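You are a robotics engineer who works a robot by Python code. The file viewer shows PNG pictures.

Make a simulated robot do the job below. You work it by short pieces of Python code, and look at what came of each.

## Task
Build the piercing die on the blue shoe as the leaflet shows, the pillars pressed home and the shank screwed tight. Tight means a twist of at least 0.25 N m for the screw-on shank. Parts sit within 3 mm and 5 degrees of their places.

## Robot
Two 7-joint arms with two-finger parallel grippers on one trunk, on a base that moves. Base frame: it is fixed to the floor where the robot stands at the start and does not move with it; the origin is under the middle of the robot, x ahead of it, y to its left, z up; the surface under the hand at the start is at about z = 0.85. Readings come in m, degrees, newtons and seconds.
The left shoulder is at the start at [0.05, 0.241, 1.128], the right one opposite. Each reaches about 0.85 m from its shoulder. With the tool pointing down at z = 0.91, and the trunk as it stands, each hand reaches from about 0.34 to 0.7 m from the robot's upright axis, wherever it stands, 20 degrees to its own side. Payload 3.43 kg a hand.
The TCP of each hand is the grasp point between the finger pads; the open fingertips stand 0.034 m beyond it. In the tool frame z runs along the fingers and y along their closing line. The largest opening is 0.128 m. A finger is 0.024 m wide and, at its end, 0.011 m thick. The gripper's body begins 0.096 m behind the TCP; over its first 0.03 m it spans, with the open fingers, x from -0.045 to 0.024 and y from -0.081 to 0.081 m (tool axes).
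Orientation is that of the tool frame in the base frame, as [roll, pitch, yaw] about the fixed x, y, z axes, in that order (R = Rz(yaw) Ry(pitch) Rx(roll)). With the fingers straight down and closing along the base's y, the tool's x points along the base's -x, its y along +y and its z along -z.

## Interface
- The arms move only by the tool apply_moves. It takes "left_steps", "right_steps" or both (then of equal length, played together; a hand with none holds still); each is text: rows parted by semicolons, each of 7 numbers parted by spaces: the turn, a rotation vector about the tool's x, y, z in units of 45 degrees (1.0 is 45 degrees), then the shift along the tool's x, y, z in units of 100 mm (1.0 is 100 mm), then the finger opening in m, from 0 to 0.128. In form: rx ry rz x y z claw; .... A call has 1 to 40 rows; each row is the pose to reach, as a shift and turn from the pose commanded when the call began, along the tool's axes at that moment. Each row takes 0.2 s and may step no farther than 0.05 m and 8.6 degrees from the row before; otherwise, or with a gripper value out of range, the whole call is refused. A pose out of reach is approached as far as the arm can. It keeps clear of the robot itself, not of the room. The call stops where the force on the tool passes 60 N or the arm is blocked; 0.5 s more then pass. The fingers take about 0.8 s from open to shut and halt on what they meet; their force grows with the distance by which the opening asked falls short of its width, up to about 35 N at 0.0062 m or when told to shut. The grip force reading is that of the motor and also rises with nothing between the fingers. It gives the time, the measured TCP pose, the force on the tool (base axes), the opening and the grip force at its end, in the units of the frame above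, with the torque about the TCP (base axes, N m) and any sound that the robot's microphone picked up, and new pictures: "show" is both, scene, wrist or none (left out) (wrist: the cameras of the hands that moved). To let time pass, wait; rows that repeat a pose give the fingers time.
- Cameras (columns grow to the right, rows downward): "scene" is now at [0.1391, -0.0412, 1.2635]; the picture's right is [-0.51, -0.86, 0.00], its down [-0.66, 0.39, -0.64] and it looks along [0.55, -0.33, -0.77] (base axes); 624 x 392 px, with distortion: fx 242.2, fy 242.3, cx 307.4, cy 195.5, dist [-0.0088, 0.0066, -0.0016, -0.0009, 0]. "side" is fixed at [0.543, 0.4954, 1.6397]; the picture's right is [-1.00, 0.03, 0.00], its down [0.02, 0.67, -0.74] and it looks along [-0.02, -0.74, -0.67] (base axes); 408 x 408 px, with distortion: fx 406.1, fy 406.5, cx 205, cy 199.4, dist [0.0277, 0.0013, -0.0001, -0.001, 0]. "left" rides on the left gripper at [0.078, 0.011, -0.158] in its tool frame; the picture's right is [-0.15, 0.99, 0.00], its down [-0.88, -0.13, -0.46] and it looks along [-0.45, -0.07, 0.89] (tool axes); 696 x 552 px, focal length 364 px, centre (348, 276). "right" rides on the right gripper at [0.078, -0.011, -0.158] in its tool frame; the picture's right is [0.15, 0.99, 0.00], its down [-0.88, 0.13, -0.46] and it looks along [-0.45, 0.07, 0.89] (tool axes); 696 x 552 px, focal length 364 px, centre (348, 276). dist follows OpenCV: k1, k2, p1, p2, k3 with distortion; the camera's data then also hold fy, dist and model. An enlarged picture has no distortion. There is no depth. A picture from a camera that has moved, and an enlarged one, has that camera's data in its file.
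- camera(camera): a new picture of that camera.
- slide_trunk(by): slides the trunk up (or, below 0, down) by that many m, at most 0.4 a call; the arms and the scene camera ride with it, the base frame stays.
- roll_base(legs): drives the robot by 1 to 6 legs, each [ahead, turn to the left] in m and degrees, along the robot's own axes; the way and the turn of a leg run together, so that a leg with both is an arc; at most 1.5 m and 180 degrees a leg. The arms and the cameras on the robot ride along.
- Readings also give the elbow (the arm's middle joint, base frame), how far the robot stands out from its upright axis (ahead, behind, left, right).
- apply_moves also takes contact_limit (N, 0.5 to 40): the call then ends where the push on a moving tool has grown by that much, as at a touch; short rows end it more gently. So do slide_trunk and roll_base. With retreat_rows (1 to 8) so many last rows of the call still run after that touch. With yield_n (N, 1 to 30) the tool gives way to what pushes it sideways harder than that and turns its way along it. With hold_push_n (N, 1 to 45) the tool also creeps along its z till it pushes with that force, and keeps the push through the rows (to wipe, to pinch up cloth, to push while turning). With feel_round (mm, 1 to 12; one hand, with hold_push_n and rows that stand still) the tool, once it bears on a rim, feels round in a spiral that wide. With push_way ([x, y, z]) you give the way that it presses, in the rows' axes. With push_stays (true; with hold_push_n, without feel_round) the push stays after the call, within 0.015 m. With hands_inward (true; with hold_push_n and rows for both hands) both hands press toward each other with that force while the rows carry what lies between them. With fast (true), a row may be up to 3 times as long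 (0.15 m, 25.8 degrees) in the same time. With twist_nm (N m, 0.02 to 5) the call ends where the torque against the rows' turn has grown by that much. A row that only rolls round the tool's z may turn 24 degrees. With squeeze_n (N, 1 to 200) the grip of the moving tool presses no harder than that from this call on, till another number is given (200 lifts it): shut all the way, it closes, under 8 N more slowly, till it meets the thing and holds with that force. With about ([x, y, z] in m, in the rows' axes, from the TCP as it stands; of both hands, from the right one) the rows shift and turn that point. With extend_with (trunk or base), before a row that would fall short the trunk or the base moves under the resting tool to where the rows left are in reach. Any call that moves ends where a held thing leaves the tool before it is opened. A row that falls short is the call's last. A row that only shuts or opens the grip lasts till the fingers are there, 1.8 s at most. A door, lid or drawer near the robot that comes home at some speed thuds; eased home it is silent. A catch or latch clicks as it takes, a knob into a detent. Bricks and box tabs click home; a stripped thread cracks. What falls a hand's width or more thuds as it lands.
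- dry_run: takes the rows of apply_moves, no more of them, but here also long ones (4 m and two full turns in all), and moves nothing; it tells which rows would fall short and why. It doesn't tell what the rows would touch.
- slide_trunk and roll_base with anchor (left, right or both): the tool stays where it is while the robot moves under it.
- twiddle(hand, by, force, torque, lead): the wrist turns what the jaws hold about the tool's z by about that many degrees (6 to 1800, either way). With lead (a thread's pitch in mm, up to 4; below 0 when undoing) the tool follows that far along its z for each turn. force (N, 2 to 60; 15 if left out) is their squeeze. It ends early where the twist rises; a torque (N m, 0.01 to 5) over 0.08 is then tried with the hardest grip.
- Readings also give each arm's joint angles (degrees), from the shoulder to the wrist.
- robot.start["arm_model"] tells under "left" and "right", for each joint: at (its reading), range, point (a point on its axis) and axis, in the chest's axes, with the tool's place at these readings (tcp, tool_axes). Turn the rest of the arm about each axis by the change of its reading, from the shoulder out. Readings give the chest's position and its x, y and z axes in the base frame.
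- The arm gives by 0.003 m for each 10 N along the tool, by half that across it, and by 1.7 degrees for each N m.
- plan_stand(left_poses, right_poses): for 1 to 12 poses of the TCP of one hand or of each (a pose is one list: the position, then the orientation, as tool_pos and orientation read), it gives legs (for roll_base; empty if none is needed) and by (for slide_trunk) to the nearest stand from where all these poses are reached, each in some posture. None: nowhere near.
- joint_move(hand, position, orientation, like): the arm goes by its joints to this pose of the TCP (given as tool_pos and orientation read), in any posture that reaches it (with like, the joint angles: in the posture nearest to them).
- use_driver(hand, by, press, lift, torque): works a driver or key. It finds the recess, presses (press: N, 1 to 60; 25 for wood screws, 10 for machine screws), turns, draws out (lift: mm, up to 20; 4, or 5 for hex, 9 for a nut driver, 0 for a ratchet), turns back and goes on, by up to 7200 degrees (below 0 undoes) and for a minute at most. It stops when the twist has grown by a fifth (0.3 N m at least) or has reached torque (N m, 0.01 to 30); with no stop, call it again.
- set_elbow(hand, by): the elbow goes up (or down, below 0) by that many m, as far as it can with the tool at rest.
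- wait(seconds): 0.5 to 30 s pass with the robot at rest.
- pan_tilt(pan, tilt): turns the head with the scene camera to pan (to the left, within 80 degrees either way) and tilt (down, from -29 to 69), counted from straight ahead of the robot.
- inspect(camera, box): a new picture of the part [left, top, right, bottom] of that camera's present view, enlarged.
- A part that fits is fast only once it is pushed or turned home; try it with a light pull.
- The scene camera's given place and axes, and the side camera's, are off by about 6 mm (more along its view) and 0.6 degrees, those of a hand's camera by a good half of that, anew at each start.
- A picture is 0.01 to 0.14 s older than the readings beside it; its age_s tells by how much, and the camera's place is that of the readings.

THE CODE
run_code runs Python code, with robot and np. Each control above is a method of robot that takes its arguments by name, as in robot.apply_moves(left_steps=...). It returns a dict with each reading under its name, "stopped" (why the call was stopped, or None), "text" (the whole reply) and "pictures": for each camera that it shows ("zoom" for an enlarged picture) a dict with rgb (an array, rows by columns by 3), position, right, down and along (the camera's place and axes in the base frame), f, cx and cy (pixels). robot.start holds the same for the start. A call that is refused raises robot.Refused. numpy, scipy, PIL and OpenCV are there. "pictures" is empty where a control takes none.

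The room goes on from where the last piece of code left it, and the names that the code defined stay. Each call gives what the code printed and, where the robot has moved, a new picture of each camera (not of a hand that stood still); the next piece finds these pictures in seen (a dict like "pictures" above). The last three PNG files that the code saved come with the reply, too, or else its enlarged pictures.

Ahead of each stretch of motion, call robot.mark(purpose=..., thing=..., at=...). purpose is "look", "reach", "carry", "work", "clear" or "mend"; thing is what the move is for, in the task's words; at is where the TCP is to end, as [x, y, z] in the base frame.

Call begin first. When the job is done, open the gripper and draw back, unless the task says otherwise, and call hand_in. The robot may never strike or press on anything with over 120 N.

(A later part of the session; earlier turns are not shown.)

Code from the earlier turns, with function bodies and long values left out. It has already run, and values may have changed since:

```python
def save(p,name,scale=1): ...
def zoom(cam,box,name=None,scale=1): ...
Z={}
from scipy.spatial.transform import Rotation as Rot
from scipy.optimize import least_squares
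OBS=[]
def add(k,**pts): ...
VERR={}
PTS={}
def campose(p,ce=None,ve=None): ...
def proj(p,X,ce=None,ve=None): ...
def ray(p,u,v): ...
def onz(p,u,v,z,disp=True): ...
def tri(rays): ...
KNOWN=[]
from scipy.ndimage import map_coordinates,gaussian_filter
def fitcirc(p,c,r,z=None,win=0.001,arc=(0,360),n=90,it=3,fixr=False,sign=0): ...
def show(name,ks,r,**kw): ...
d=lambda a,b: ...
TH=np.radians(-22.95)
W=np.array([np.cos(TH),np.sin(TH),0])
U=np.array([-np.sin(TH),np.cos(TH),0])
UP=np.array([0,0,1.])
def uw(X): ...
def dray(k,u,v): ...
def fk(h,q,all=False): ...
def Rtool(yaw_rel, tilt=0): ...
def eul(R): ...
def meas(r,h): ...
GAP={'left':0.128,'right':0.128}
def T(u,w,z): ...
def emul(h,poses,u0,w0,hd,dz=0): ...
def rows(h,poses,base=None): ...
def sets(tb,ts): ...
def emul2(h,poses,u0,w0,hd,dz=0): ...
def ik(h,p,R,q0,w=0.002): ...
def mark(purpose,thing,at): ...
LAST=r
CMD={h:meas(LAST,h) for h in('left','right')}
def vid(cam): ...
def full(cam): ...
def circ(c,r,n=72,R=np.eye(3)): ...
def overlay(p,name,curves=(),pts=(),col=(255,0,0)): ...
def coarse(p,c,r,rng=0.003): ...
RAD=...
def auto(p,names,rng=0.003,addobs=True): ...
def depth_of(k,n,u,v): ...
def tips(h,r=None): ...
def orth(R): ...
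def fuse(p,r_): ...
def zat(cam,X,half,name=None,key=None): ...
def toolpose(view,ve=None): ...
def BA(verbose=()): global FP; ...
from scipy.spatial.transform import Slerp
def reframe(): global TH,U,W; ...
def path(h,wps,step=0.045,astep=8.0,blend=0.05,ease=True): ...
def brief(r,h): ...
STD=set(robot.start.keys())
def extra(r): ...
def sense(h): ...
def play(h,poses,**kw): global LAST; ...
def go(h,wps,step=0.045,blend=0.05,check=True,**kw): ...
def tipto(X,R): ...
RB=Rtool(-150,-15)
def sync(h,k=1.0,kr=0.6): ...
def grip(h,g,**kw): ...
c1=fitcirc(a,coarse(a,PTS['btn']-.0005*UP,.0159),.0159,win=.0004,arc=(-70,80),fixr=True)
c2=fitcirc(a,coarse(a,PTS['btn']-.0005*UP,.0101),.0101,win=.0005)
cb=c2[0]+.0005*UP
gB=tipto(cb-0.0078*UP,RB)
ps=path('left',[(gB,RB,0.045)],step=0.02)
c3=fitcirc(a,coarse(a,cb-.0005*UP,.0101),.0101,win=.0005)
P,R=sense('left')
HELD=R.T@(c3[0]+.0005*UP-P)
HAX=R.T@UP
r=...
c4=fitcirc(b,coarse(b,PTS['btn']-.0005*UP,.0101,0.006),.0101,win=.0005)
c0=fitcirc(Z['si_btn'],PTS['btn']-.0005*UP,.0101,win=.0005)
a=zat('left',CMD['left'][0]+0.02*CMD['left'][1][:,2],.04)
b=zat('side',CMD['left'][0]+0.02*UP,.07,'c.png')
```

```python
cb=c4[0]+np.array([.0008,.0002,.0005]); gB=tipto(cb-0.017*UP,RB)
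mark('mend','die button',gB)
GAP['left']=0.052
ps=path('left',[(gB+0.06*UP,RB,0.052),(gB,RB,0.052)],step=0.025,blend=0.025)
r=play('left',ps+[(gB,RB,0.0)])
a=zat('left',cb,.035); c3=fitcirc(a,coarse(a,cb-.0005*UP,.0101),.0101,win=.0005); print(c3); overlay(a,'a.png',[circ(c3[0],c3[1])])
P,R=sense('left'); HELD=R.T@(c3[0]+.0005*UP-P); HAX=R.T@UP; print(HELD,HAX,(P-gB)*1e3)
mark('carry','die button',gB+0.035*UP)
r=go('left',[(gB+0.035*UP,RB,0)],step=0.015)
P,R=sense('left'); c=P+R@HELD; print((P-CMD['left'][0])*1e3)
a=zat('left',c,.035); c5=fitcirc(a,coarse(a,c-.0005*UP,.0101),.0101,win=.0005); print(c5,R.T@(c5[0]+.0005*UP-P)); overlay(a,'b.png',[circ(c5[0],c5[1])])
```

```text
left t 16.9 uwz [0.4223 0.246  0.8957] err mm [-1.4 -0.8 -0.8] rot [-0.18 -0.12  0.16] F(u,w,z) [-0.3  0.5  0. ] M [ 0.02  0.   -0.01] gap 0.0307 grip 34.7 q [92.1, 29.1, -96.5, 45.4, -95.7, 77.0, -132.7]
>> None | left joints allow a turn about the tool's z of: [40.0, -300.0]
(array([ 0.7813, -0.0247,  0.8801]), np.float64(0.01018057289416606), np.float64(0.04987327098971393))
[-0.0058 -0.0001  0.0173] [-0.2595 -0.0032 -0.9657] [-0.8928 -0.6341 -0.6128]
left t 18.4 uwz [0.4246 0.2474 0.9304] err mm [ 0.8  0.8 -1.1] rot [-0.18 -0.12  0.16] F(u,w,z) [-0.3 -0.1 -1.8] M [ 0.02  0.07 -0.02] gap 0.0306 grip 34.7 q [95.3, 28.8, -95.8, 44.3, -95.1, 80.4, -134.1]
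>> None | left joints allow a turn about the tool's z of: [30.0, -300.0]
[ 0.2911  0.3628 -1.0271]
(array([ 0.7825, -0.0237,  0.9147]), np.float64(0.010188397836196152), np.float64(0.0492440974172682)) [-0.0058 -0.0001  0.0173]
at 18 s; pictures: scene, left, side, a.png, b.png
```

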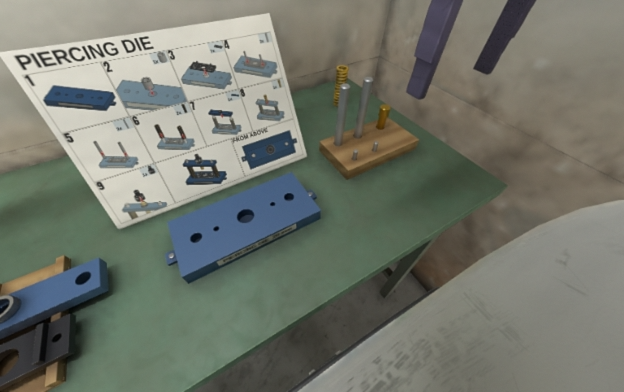

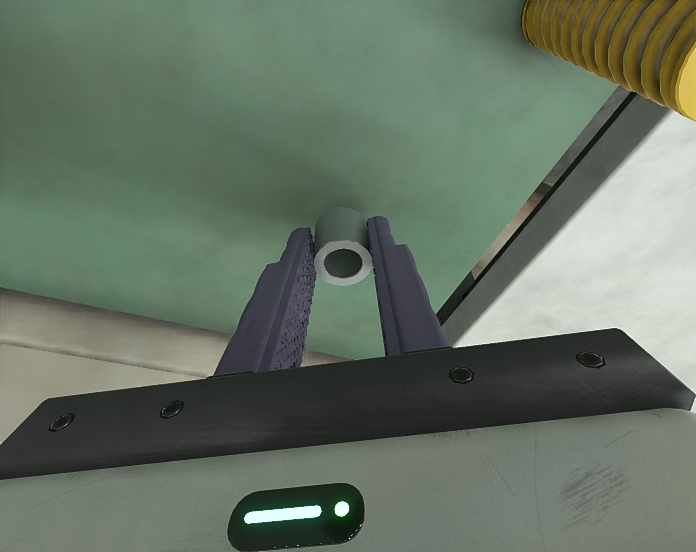

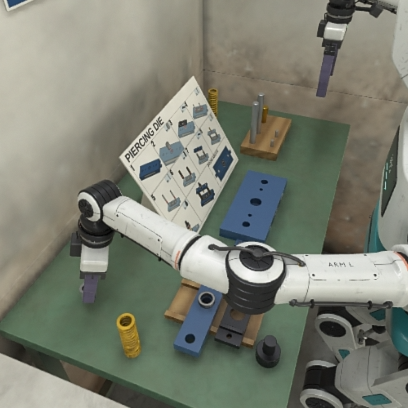

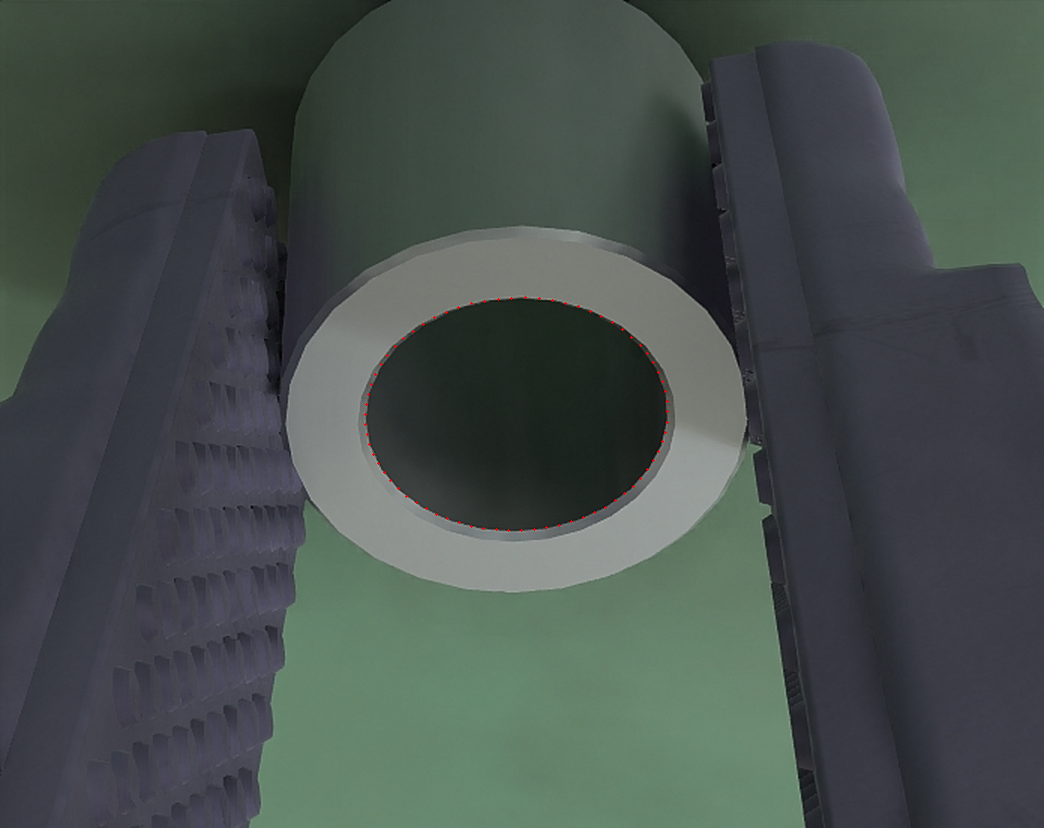

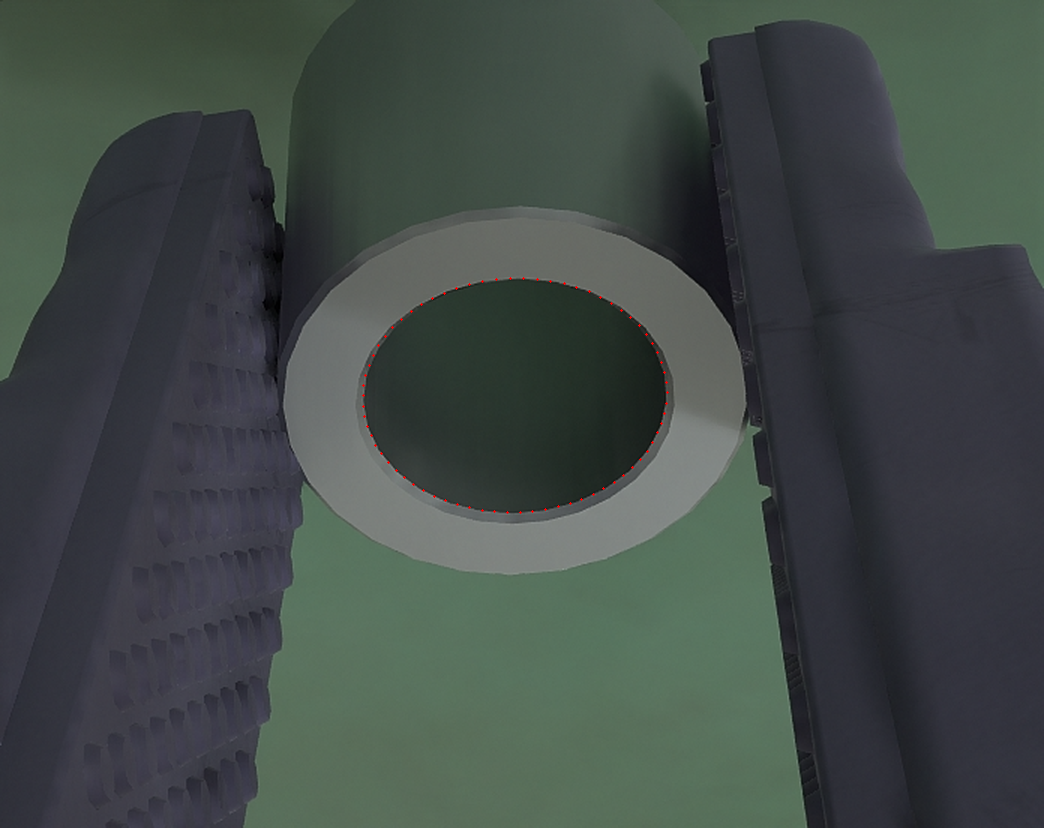

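```python
OBS[:]=[o for o in OBS if not (o[1]=='btn' and Z[o[0]]['cam']=='left')]
tgt=PTS['hC']+(0.0306+0.008)*UP-RB@HELD
mark('carry','die button',tgt)
r=go('left',[(gB+0.075*UP-0.01*W,RB,0),(T(.36,-.01,0.99),RB,0),(tgt+0.035*UP,RB,0),(tgt,RB,0)],step=0.035,blend=0.1)
P,R=sense('left'); c=P+R@HELD
a=zat('left',PTS['hC'],.11); cs=auto(a,['hDL','hDR','hPL','hPR']); c5=fitcirc(a,coarse(a,c-.0005*UP,.0101),.0101,win=.0005); print(uw(c5[0]),c5[1:],R.T@(c5[0]+.0005*UP-P)); overlay(a,'b.png',cs+[circ(c5[0],c5[1])],[])
b=zat('scene',PTS['hC'],.11); overlay(b,'c.png',auto(b,['hDL','hPL','hPR'])+[circ(c-.0306*UP,.0159)],[])
```

```text
left t 23.0 uwz [-0.0066 -0.0094  0.9325] err mm [-1.2 -1.3 -0.1] rot [-0.27 -0.14  0.14] F(u,w,z) [ 0.2  0.4 -1.8] M [ 0.02 -0.01 -0.02] gap 0.0306 grip 35.6 q [101.5, -7.0, -95.6, 84.7, -91.0, 91.8, -59.2]
>> None | left joints allow a turn about the tool's z of: [110.0, -230.0]
left23.0 hDL d(u,w) mm [0.29 0.18] D 10.43 e 0.03 
left23.0 hDR d(u,w) mm [0.47 0.29] D 10.51 e 0.03 
left23.0 hPL d(u,w) mm [0.17 0.17] D 20.39 e 0.04 
left23.0 hPR d(u,w) mm [0.5  0.31] D 20.47 e 0.05 
[-0.0008 -0.0002  0.9167] (np.float64(0.01012571848100564), np.float64(0.047963884422702434)) [-0.0058 -0.0001  0.0173]
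scene23.0 hDL d(u,w) mm [-0.08  0.41] D 10.43 e 0.02 
scene23.0 hPL d(u,w) mm [-0.12  0.44] D 20.40 e 0.03 
scene23.0 hPR d(u,w) mm [-0.05  0.39] D 20.32 e 0.05
at 23 s; pictures: scene, left, side, b.png, c.png
```

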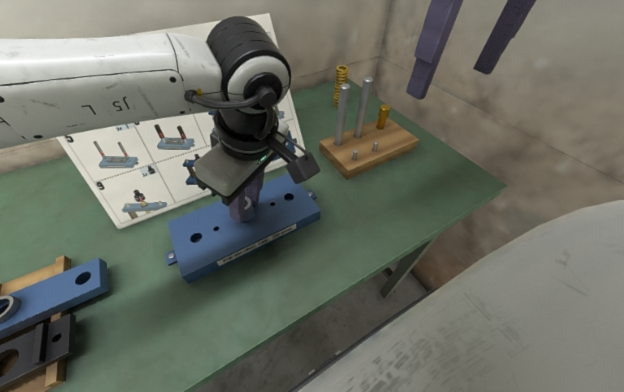

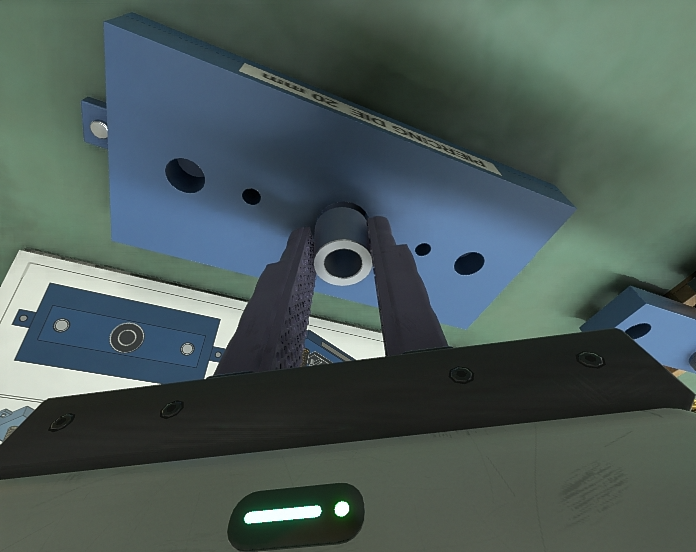

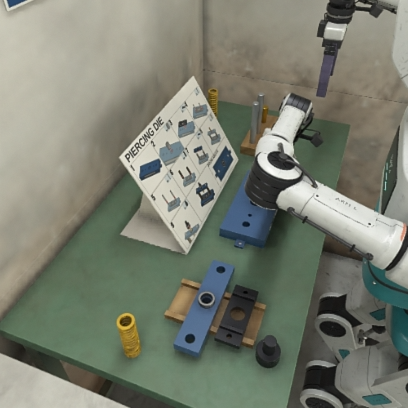

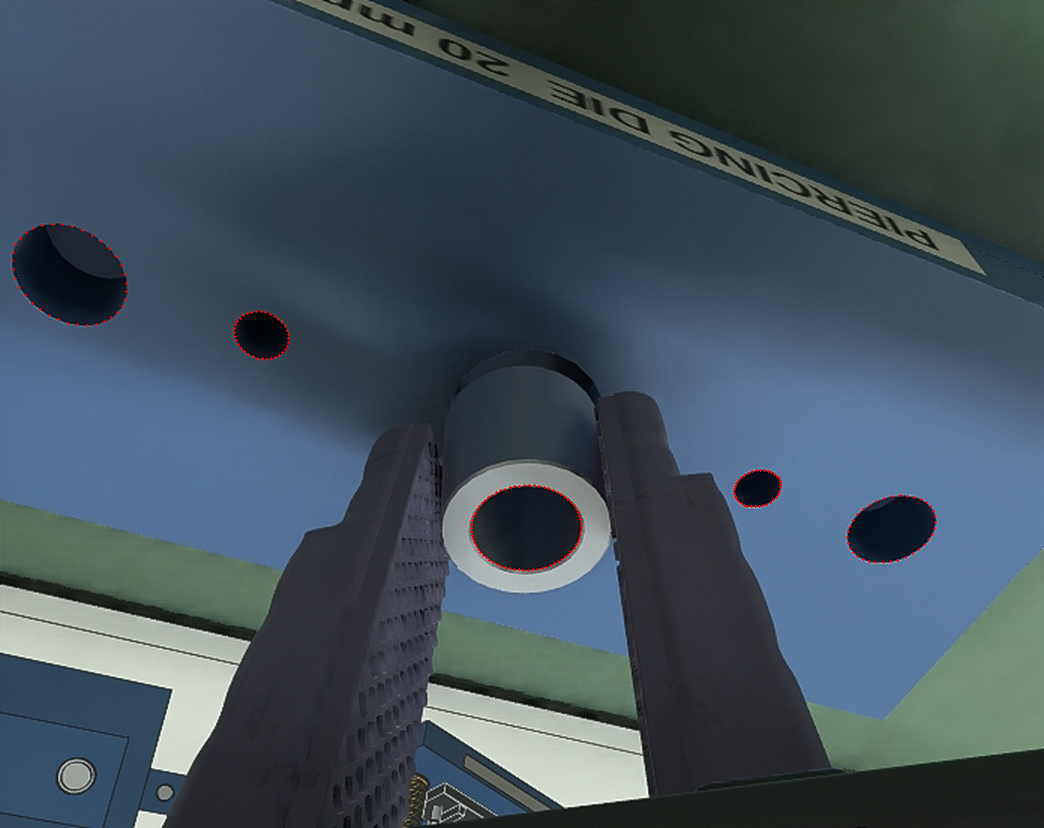

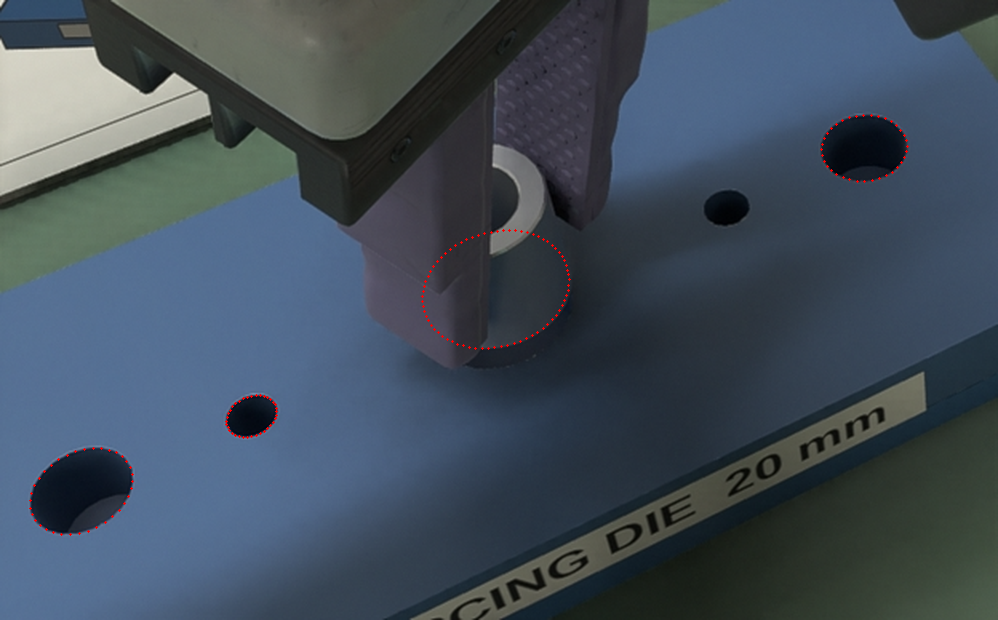

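```python
def localize(view):
    obs=[o for o in OBS if Z[o[0]]['view']==view and o[1] in PTS]
    def f(e): return np.concatenate([(proj(Z[o[0]],PTS[o[1]],None,e)-o[2:4])/0.6 for o in obs]+[e/np.array([.0004]*3+[.0012]*3)])
    s=least_squares(f,np.zeros(6),x_scale=1e-3); VERR[view]=s.x; return s.x
def after(h,r):
    if r['stopped']: CMD[h]=sense(h)
BA(['hC']); reframe()
P,R=sense('left'); c=P+R@HELD; bot=c-0.0306*(R@HAX); print(uw(c),uw(bot),R@HAX)
low=min((P+R@np.array([x,0,.034]))[2] for x in(-.012,.012)); print('finger low',low-PTS['hC'][2])
CMD['left']=(P,CMD['left'][1]); Rc=CMD['left'][1]
dxy=(PTS['hC']-bot)*[1,1,0]; dz=low-PTS['hC'][2]-0.0012
mark('carry','die button',P+dxy-dz*UP)
r=play('left',[(P+dxy-0.004*UP,Rc,0),(P+dxy-0.007*UP,Rc,0),(P+dxy-0.010*UP,Rc,0),(P+dxy-0.014*UP,Rc,0),(P+dxy-dz*UP,Rc,0)],contact_limit=6); after('left',r)
a=zat('left',PTS['hC'],.11); cs=auto(a,['hDL','hDR','hPL','hPR']); localize(a['view']); P,R=sense('left'); print(uw(P+R@HELD))
zat('left',PTS['hC'],.04,'a.png');zat('scene',PTS['hC'],.04,'b.png')
```

```text
scene [-0.92  0.38 11.26] [-0.05  0.2  -0.2 ]
side [-0.11  1.47 -4.56] [-0.07 -0.19 -0.01]
left [4.43 2.48 0.17] [ 0.24 -0.18  0.46]
right [-1.38  3.62  2.94] [-0.06  0.11 -0.07]
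finger [ 0.0996 11.7128  0.5791 33.9788] 1.6 cost 63.7 maxVERR 0.47 0.08
hC [ 0.38   -0.3192  0.8789] [0.5 0.3 0.7]
[-0.0012 -0.0004  0.9173] [-0.0012 -0.0004  0.8867] [-0.0003  0.0014  1.    ]
finger low 0.017674174822519984
left t 24.4 uwz [-0.0042 -0.0079  0.9268] err mm [ 1.2  0.3 10.8] rot [ 0.01 -0.1   0.22] F(u,w,z) [ 0.1 -0.2  1.1] M [0.02 0.01 0.  ] gap 0.0306 grip 35.2 q [100.9, -6.8, -96.2, 85.1, -91.6, 91.3, -58.9]
>> stopped in row 4 (left hand): the force on the tool changed by as much as was asked; the commanded pose now lies on the row's line, as far along as the tool got | left joints allow a turn about the tool's z of: [110.0, -230.0] | stopped in row 4 (left hand): the force on the tool changed by as much as was asked; the commanded pose now lies on the row's line, as far along as the tool got
left24.4 hDL d(u,w) mm [0.78 0.62] D 10.51 e 0.03 
left24.4 hDR d(u,w) mm [0.28 0.63] D 10.48 e 0.03 
left24.4 hPL d(u,w) mm [0.94 0.64] D 20.51 e 0.05 
left24.4 hPR d(u,w) mm [0.12 0.6 ] D 20.56 e 0.04 
[0.0009 0.0003 0.9109]
at 24 s; pictures: scene, left, side, a.png, b.png
```

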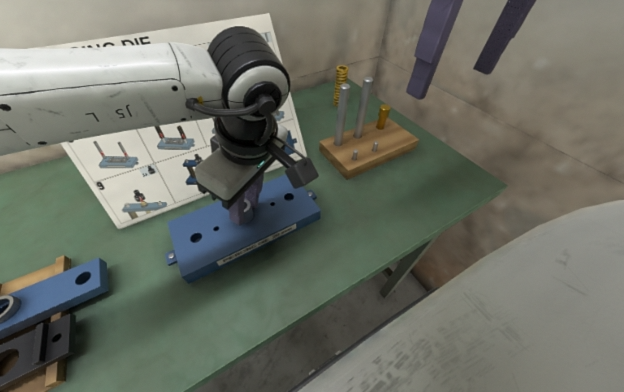

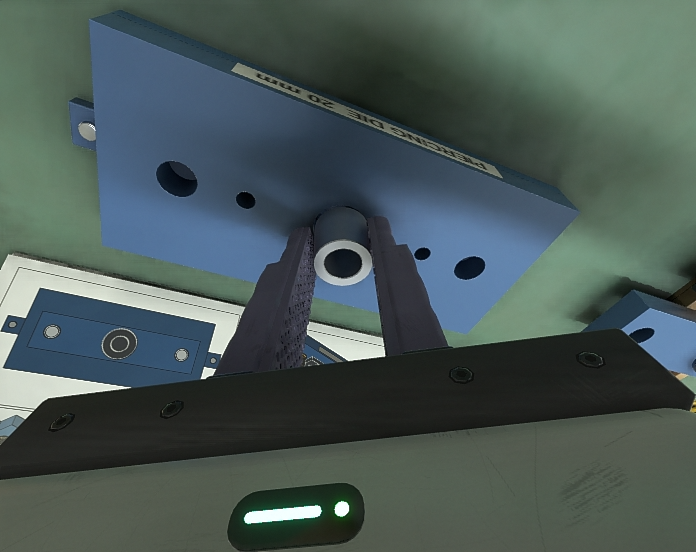

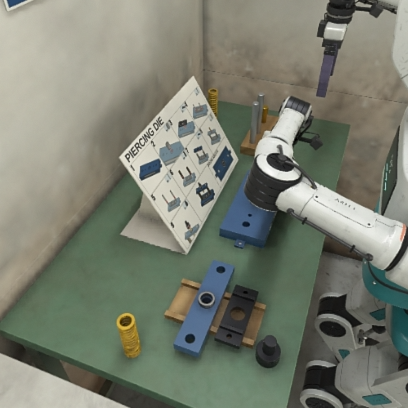

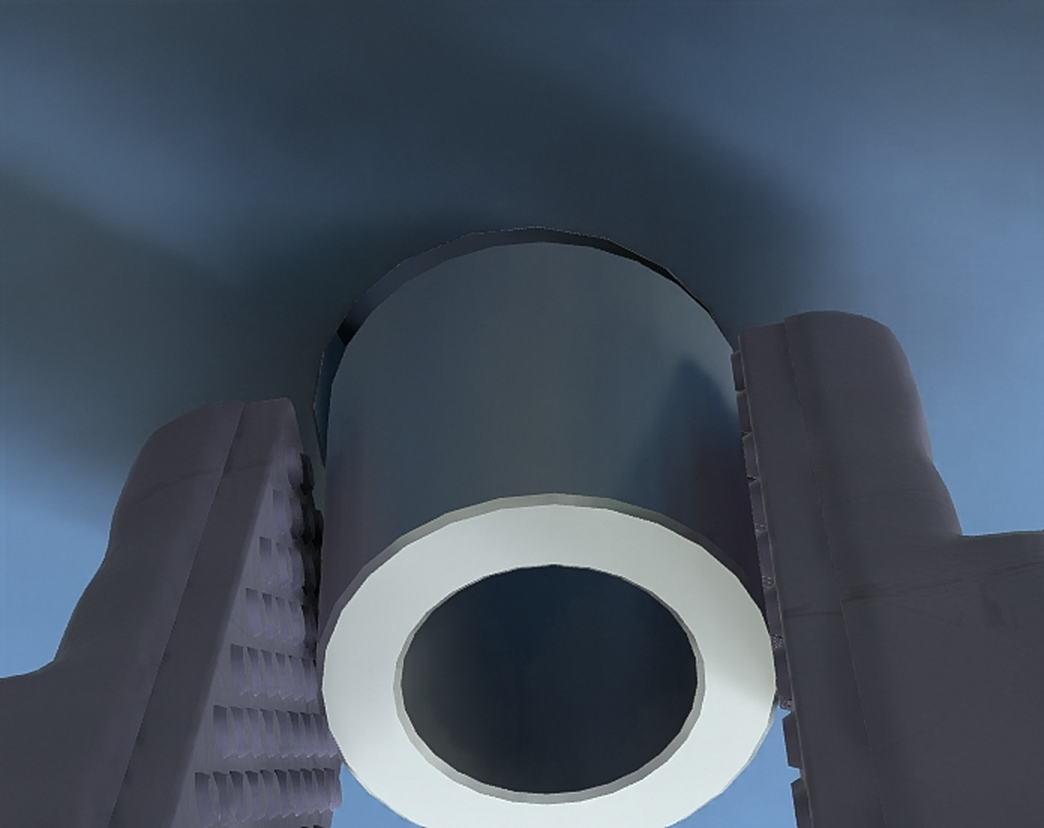

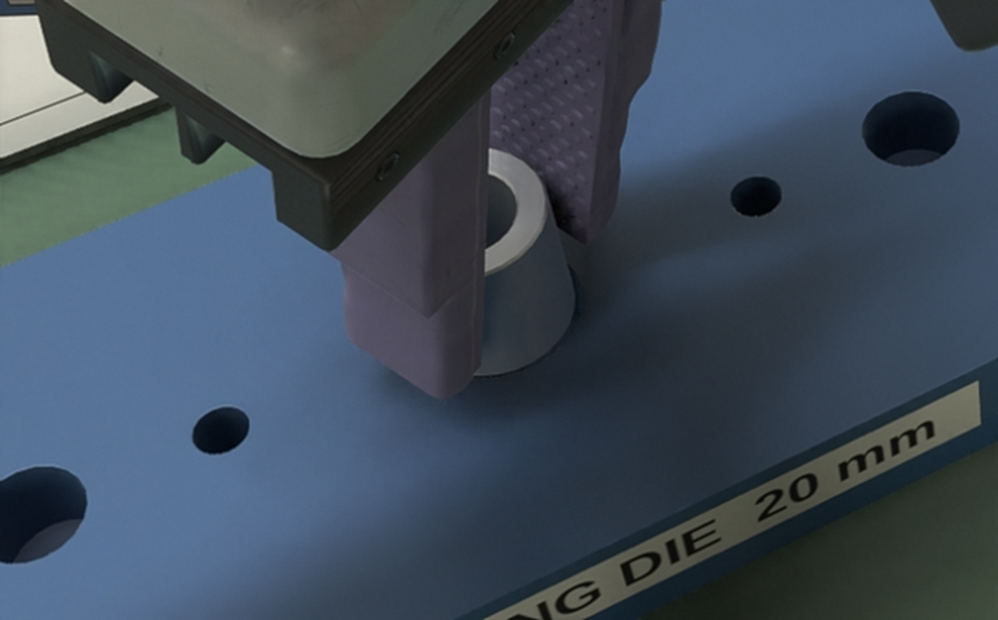

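```python
def feel(h,mm,F,n=3,way=-UP):
    P,R=CMD[h]; kw=dict(hold_push_n=F,feel_round=mm)
    pw=R.T@way
    if pw[2]<0.9999: kw['push_way']=[round(float(x),4) for x in pw]
    r=play(h,[(P,R,GAP[h])]*n,**kw); CMD[h]=(sense(h)[0],R); return r
mark('work','die button',CMD['left'][0]-0.01*UP)
r=feel('left',2,8)
a=zat('left',PTS['hC'],.11); cs=auto(a,['hDL','hDR','hPL','hPR']); localize(a['view']); P,R=sense('left'); print(uw(P+R@HELD))
zat('left',PTS['hC'],.04,'a.png');zat('scene',PTS['hC'],.04,'b.png')
```

```text
left t 28.5 uwz [-0.0056 -0.0089  0.9166] err mm [ -1.2  -1.4 -10.1] rot [ 0.05 -0.24 -0.06] F(u,w,z) [ 0.4  1.2 -0.3] M [-0.01 -0.02 -0.01] gap 0.0306 grip 35.6 q [100.1, -7.1, -97.1, 85.1, -92.3, 90.5, -58.5]
>> stopped in row 3 (left hand): it sank and bears again, or is held from two sides; the commanded pose is now the measured one | left_mean force: [0.93, 0.48, 5.03] | right_mean force: [-0.05, 0.12, -0.07] | left joints allow a turn about the tool's z of: [110.0, -230.0] | the left tool went since the first touch: [-0.0005, -0.0006, -0.01] | stopped in row 3 (left hand): it sank and bears again, or is held from two sides; the commanded pose is now the measured one
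left28.5 hDL d(u,w) mm [0.5  0.72] D 10.53 e 0.05 
left28.5 hDR d(u,w) mm [0.11 0.6 ] D 10.53 e 0.03 
left28.5 hPL d(u,w) mm [0.67 0.8 ] D 20.50 e 0.05 
left28.5 hPR d(u,w) mm [0.   0.53] D 20.51 e 0.05 
[-0.0001 -0.0005  0.9007]
at 28 s; pictures: scene, left, side, a.png, b.png
```

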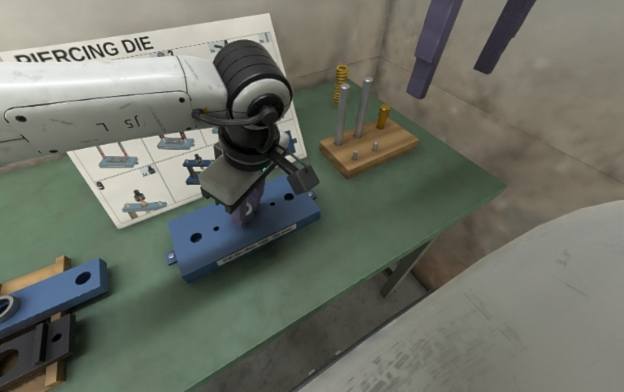

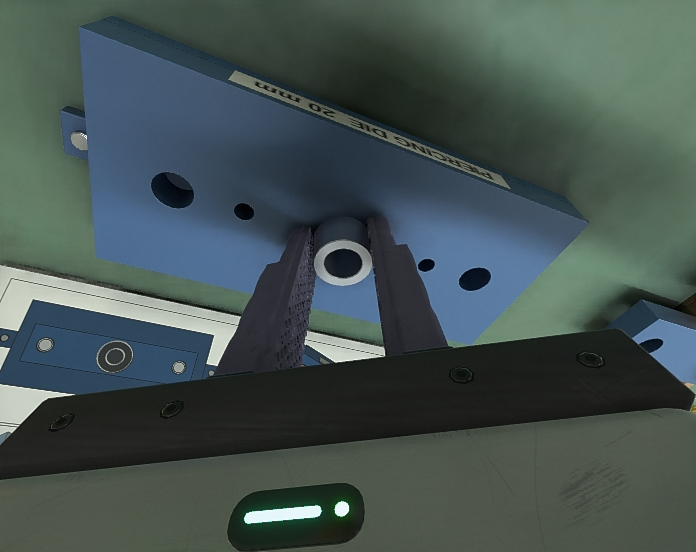

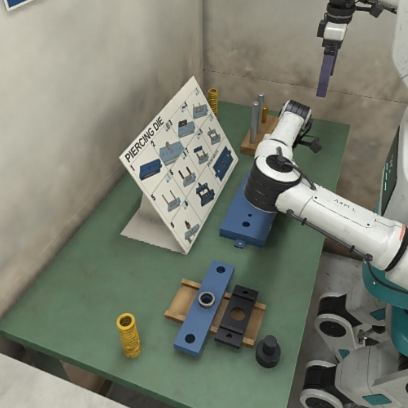

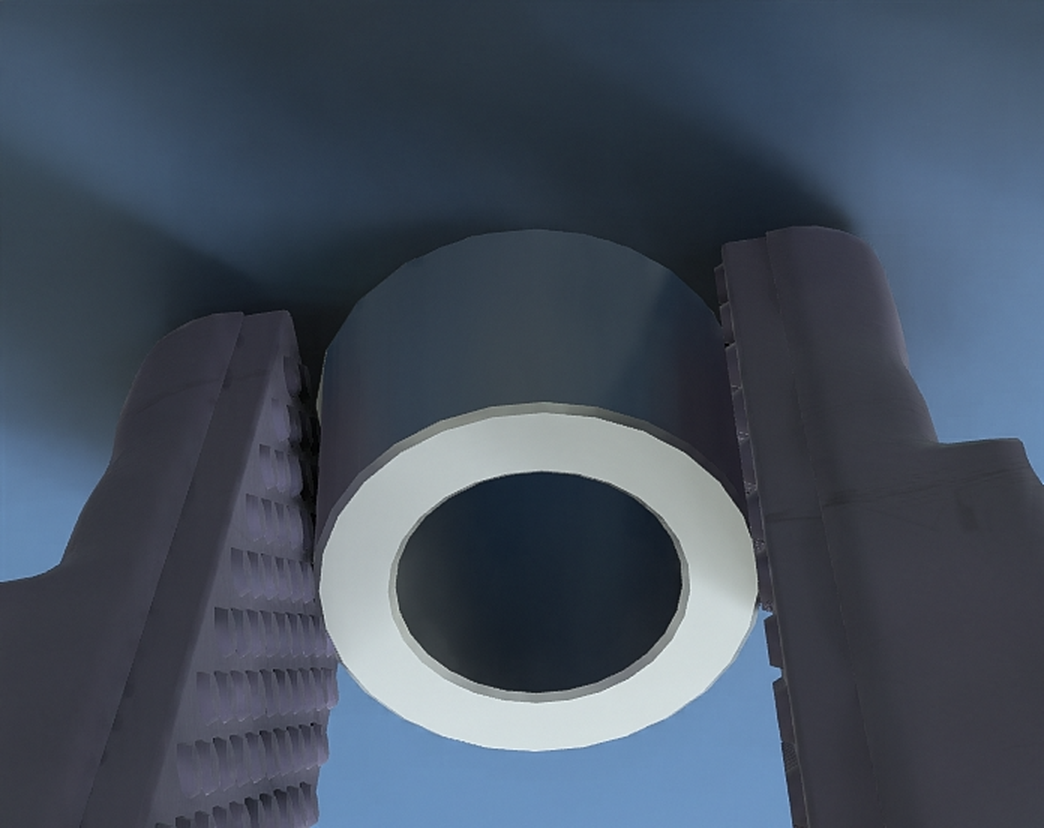

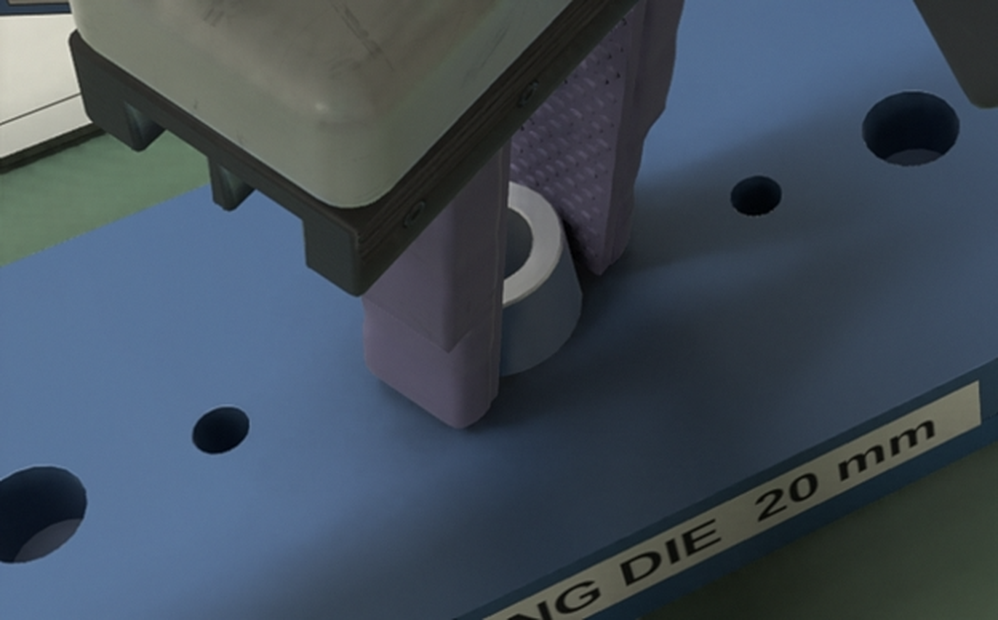

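```python
mark('clear','die button',CMD['left'][0]+0.003*UP)
P,R=CMD['left']
r=play('left',[(P,R,0.061)])
def fitz(p,c,r,zs,**kw):
    if '_g' not in p: p['_g']=[gaussian_filter(p['rgb'][...,i].astype(float),0.7) for i in range(3)]
    sc=[]
    for z in zs:
        I=[]
        for rr in (r-0.0003,r+0.0003):
            uv=proj(p,circ([c[0],c[1],z],rr,72))-.5; I.append(np.stack([map_coordinates(x,[uv[:,1],uv[:,0]],order=1,mode='nearest') for x in p['_g']],-1))
        sc.append(np.sqrt(np.linalg.norm(I[0]-I[1],axis=-1)).mean())
    return zs[int(np.argmax(sc))]
for cam,n in(('left','a.png'),('scene','b.png')):
    a=zat(cam,PTS['hC'],.11); auto(a,['hDL','hDR','hPL','hPR']); localize(a['view'])
    a=zat(cam,PTS['hC'],.04); z=fitz(a,PTS['hC'],.01015,np.arange(.885,.905,.0002))+.0005; print(cam,z-PTS['hC'][2]); overlay(a,n,[circ([*PTS['hC'][:2],z-.0005],.01015)])
```

```text
left t 29.2 uwz [-0.0056 -0.009   0.9166] err mm [-0.2 -0.6  0.2] rot [ 0.05 -0.24 -0.06] F(u,w,z) [-0.8 -0.8 -0.2] M [-0.01 -0.02  0.  ] gap 0.0605 grip 0.0 q [100.1, -7.1, -97.1, 85.1, -92.3, 90.5, -58.5]
>> None | left_mean force: [0.39, 0.21, 0.08] | right_mean force: [0.16, -0.03, -0.04] | left joints allow a turn about the tool's z of: [110.0, -230.0]
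left29.2 hDL d(u,w) mm [-2.21  3.34] D 9.64 e 0.24 REJ
left29.2 hDR d(u,w) mm [0.13 0.67] D 10.56 e 0.03 
left29.2 hPL d(u,w) mm [0.77 0.77] D 20.31 e 0.07 
left29.2 hPR d(u,w) mm [0.01 0.63] D 20.53 e 0.05 
left 0.01244045171500252
scene29.2 hDL d(u,w) mm [0.03 0.24] D 10.46 e 0.02 
scene29.2 hDR d(u,w) mm [0.07 0.25] D 10.39 e 0.03 
scene29.2 hPL d(u,w) mm [0.04 0.25] D 20.41 e 0.03 
scene29.2 hPR d(u,w) mm [0.05 0.2 ] D 20.34 e 0.03 
scene 0.012240451715002543
at 29 s; pictures: scene, left, side, a.png, b.png
```

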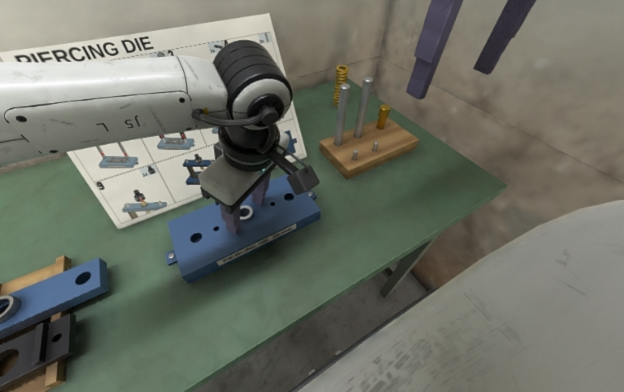

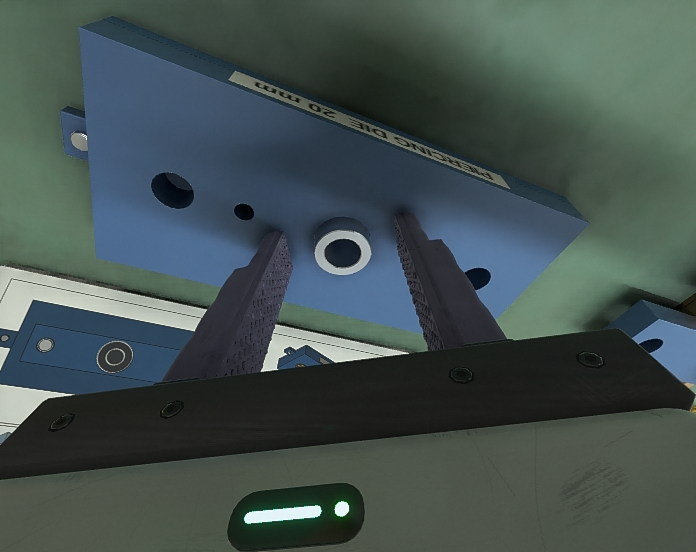

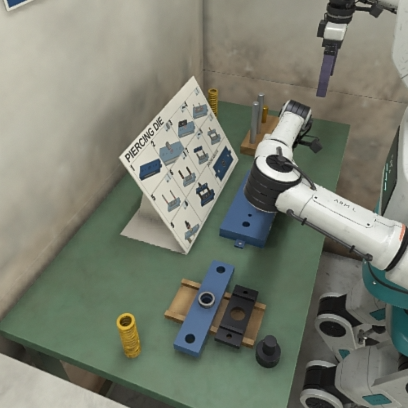

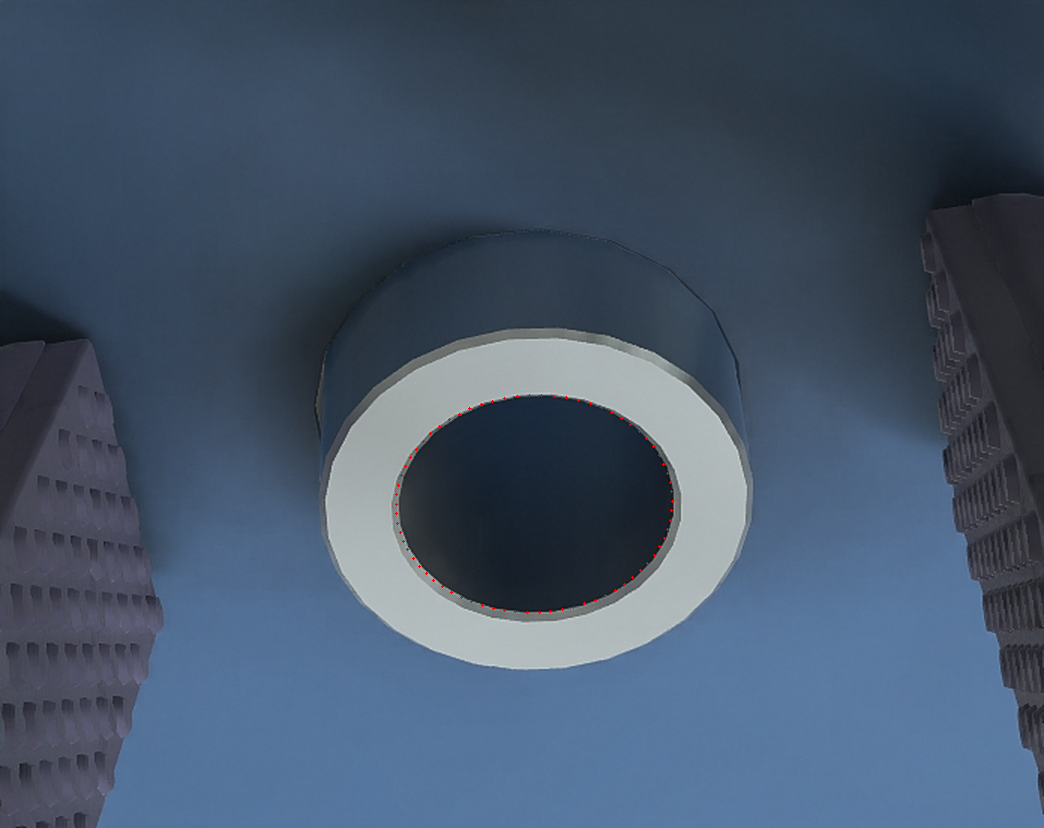

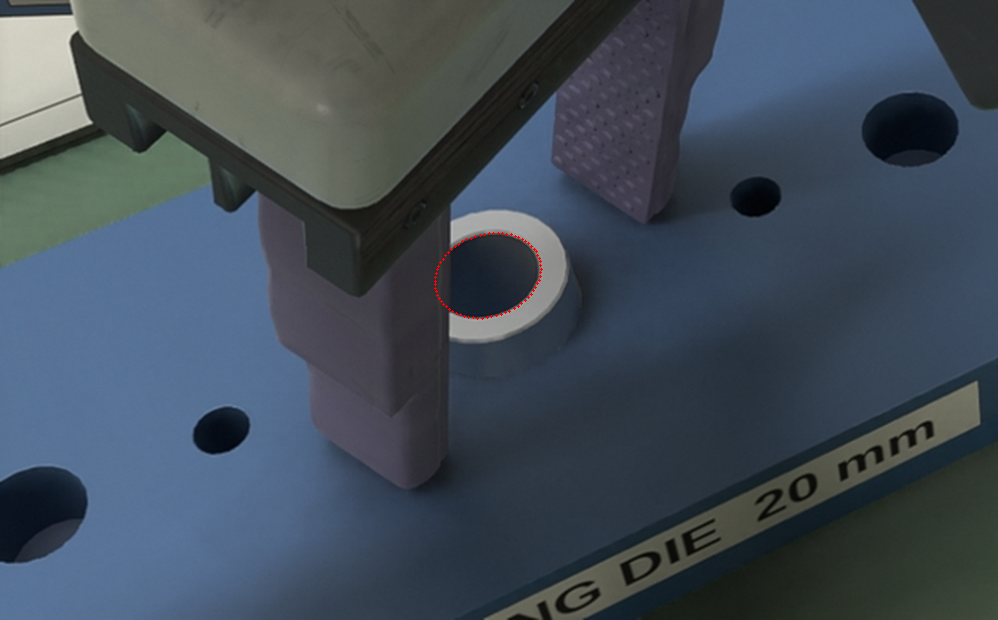

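```python
BA(['hC','gC']); reframe(); RL=Rtool(-90)
CMD['left']=(sense('left')[0],orth(sense('left')[1]+CMD['left'][1]))
gG=tipto(PTS['gC']-0.013*UP,RL)
mark('reach','guide plate',gG)
r=go('left',[(CMD['left'][0]+0.055*UP,RB,0.06),(gG+0.075*UP,RL,0.06),(gG+0.033*UP,RL,0.06)],blend=0.06)
a=zat('left',(PTS['gC']+PTS['tC'])/2-0.01*UP,.13); cs=auto(a,['gC','gHR','tHR']); overlay(a,'a.png',cs,[PTS[n] for n in('gNL','gNR','gFR','gFL','tNR','tFR')]+[t-0.033*UP for t in tips('left')])
localize(a['view']); P,R=sense('left'); print((uw(P)-uw(CMD['left'][0]))*1e3,Rot.from_matrix(R@RL.T).as_rotvec(degrees=True))
for n in('gNL','gNR','gFR','gFL','gC','gHL','gHR','tNR','tNL'): print(n,uw(PTS[n]))
```

```text
scene [-0.84  0.37 11.18] [-0.03  0.19 -0.19]
side [ 0.29  1.22 -4.31] [-0.06 -0.2   0.01]
left [4.43 2.32 0.13] [ 0.22 -0.19  0.45]
right [-1.33  3.5   2.82] [-0.08  0.1  -0.07]
finger [ 0.1697 11.7151  0.5888 33.9744] 1.7 cost 65.8 maxVERR 0.52 0.09
gC [0.4606 0.026  0.8775] [0.6 0.4 0.7]
hC [ 0.38   -0.3192  0.8793] [0.5 0.2 0.6]
left t 32.1 uwz [ 0.3487 -0.0627  0.9316] err mm [-2.6  0.4  0.1] rot [-0.12 -0.28 -0.08] F(u,w,z) [ 0.9  0.1 -0.2] M [ 0.02  0.   -0.02] gap 0.0605 grip 0.1 q [99.5, 65.4, -92.7, 123.9, -83.6, 92.6, -31.8]
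>> None | left joints allow a turn about the tool's z of: [140.0, -200.0]
left32.1 gC d(u,w) mm [ 0.48 -0.61] D 33.20 e 0.07 
left32.1 gHR d(u,w) mm [ 0.41 -0.77] D 11.37 e 0.03 REJ
left32.1 tHR d(u,w) mm [ 0.37 -0.84] D 20.97 e 0.05 
[-0.8532 -2.0037  0.2584] [-0.1317 -0.2493 -0.0297]
gNL [ 0.4189 -0.0864  0.8774]
gNR [ 0.2795 -0.0866  0.8774]
gFR [ 0.2795 -0.0337  0.8775]
gFL [ 0.4189 -0.033   0.8774]
gC [ 0.3493 -0.0602  0.8775]
gHL [ 0.4052 -0.0597  0.8775]
gHR [ 0.2933 -0.0601  0.8775]
tNR [ 0.2371 -0.0161  0.8853]
tNL [ 0.464  -0.0162  0.8852]
at 32 s; pictures: scene, left, side, a.png
```

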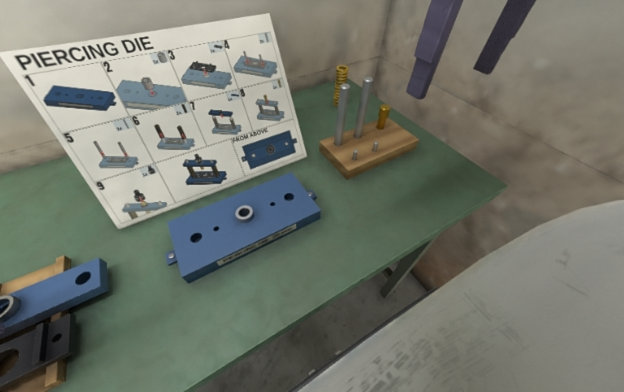

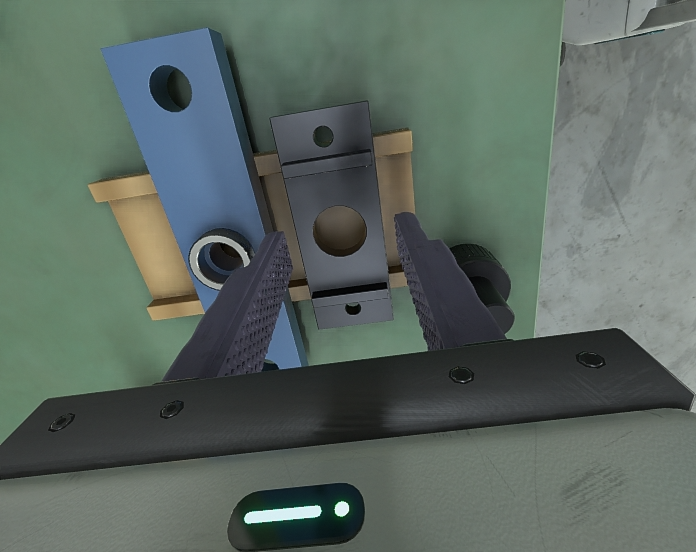

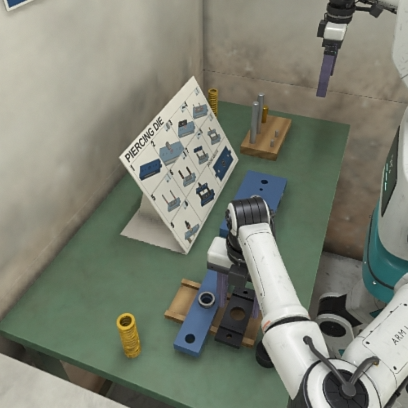

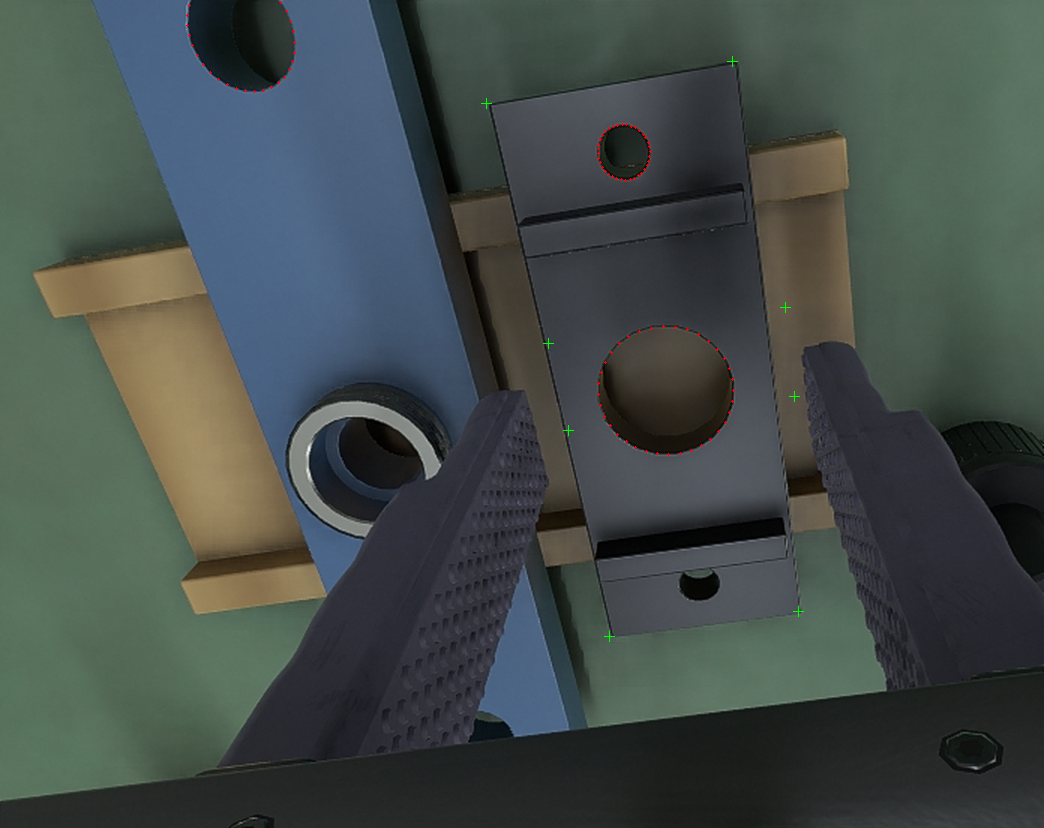

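```python
add(a['key'],gFR=(490,104),gNR=(738,62),gNL=(800,612),gFL=(610,636))
RAD['gHR']=RAD['gHL']=0.0056;RAD['gC']=0.0165;RAD['tHR']=RAD['tHL']=.01045;RAD['hDL']=RAD['hDR']=.00522;RAD['hPL']=RAD['hPR']=.0102
auto(a,['gHR'])
sync('left',0.7,0.5)
mark('reach','guide plate',gG)
r=play('left',[(gG+0.022*UP,RL,0.06),(gG+0.011*UP,RL,0.06),(gG,RL,0.06)],contact_limit=8); after('left',r)
if not r['stopped']:
    r=grip('left',0)
a=zat('left',PTS['gC'],.10); cs=auto(a,['gC','gHR'],addobs=False); overlay(a,'a.png',cs,[PTS[n] for n in('gNL','gNR','gFR','gFL')]+tips('left'))
P,R=sense('left'); print((uw(P)-uw(CMD['left'][0]))*1e3)
```

```text
left32.1 gHR d(u,w) mm [ 0.03 -0.11] D 11.38 e 0.03 
sync [-2.2 -0.   0.3] [-0.13 -0.25 -0.03]
left t 33.8 uwz [ 0.3491 -0.0577  0.8986] err mm [ 2.2 -1.2  0.1] rot [-0.02 -0.32 -0.08] F(u,w,z) [0.5 0.2 0. ] M [ 0.01  0.04 -0.04] gap 0.0605 grip 0.1 q [95.3, 65.5, -94.8, 123.9, -88.3, 88.8, -32.1]
>> None | left joints allow a turn about the tool's z of: [140.0, -200.0]
left t 34.9 uwz [ 0.3491 -0.0578  0.8985] err mm [ 2.1 -1.1  0. ] rot [0.39 0.16 0.02] F(u,w,z) [ 0.7  0.5 -0.3] M [ 0.   -0.17  0.05] gap 0.0537 grip 35.1 q [95.3, 65.1, -94.8, 123.5, -88.0, 89.2, -32.1]
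>> None | left_mean force: [0.05, -0.12, -0.01] | right_mean force: [0.13, -0.07, -0.02] | left joints allow a turn about the tool's z of: [140.0, -200.0]
left34.9 gC d(u,w) mm [0.17 0.78] D 33.17 e 0.10 
left34.9 gHR d(u,w) mm [0.23 0.7 ] D 11.37 e 0.03 
[ 0.09    1.0236 -0.4829]
at 35 s; pictures: scene, left, side, a.png
```

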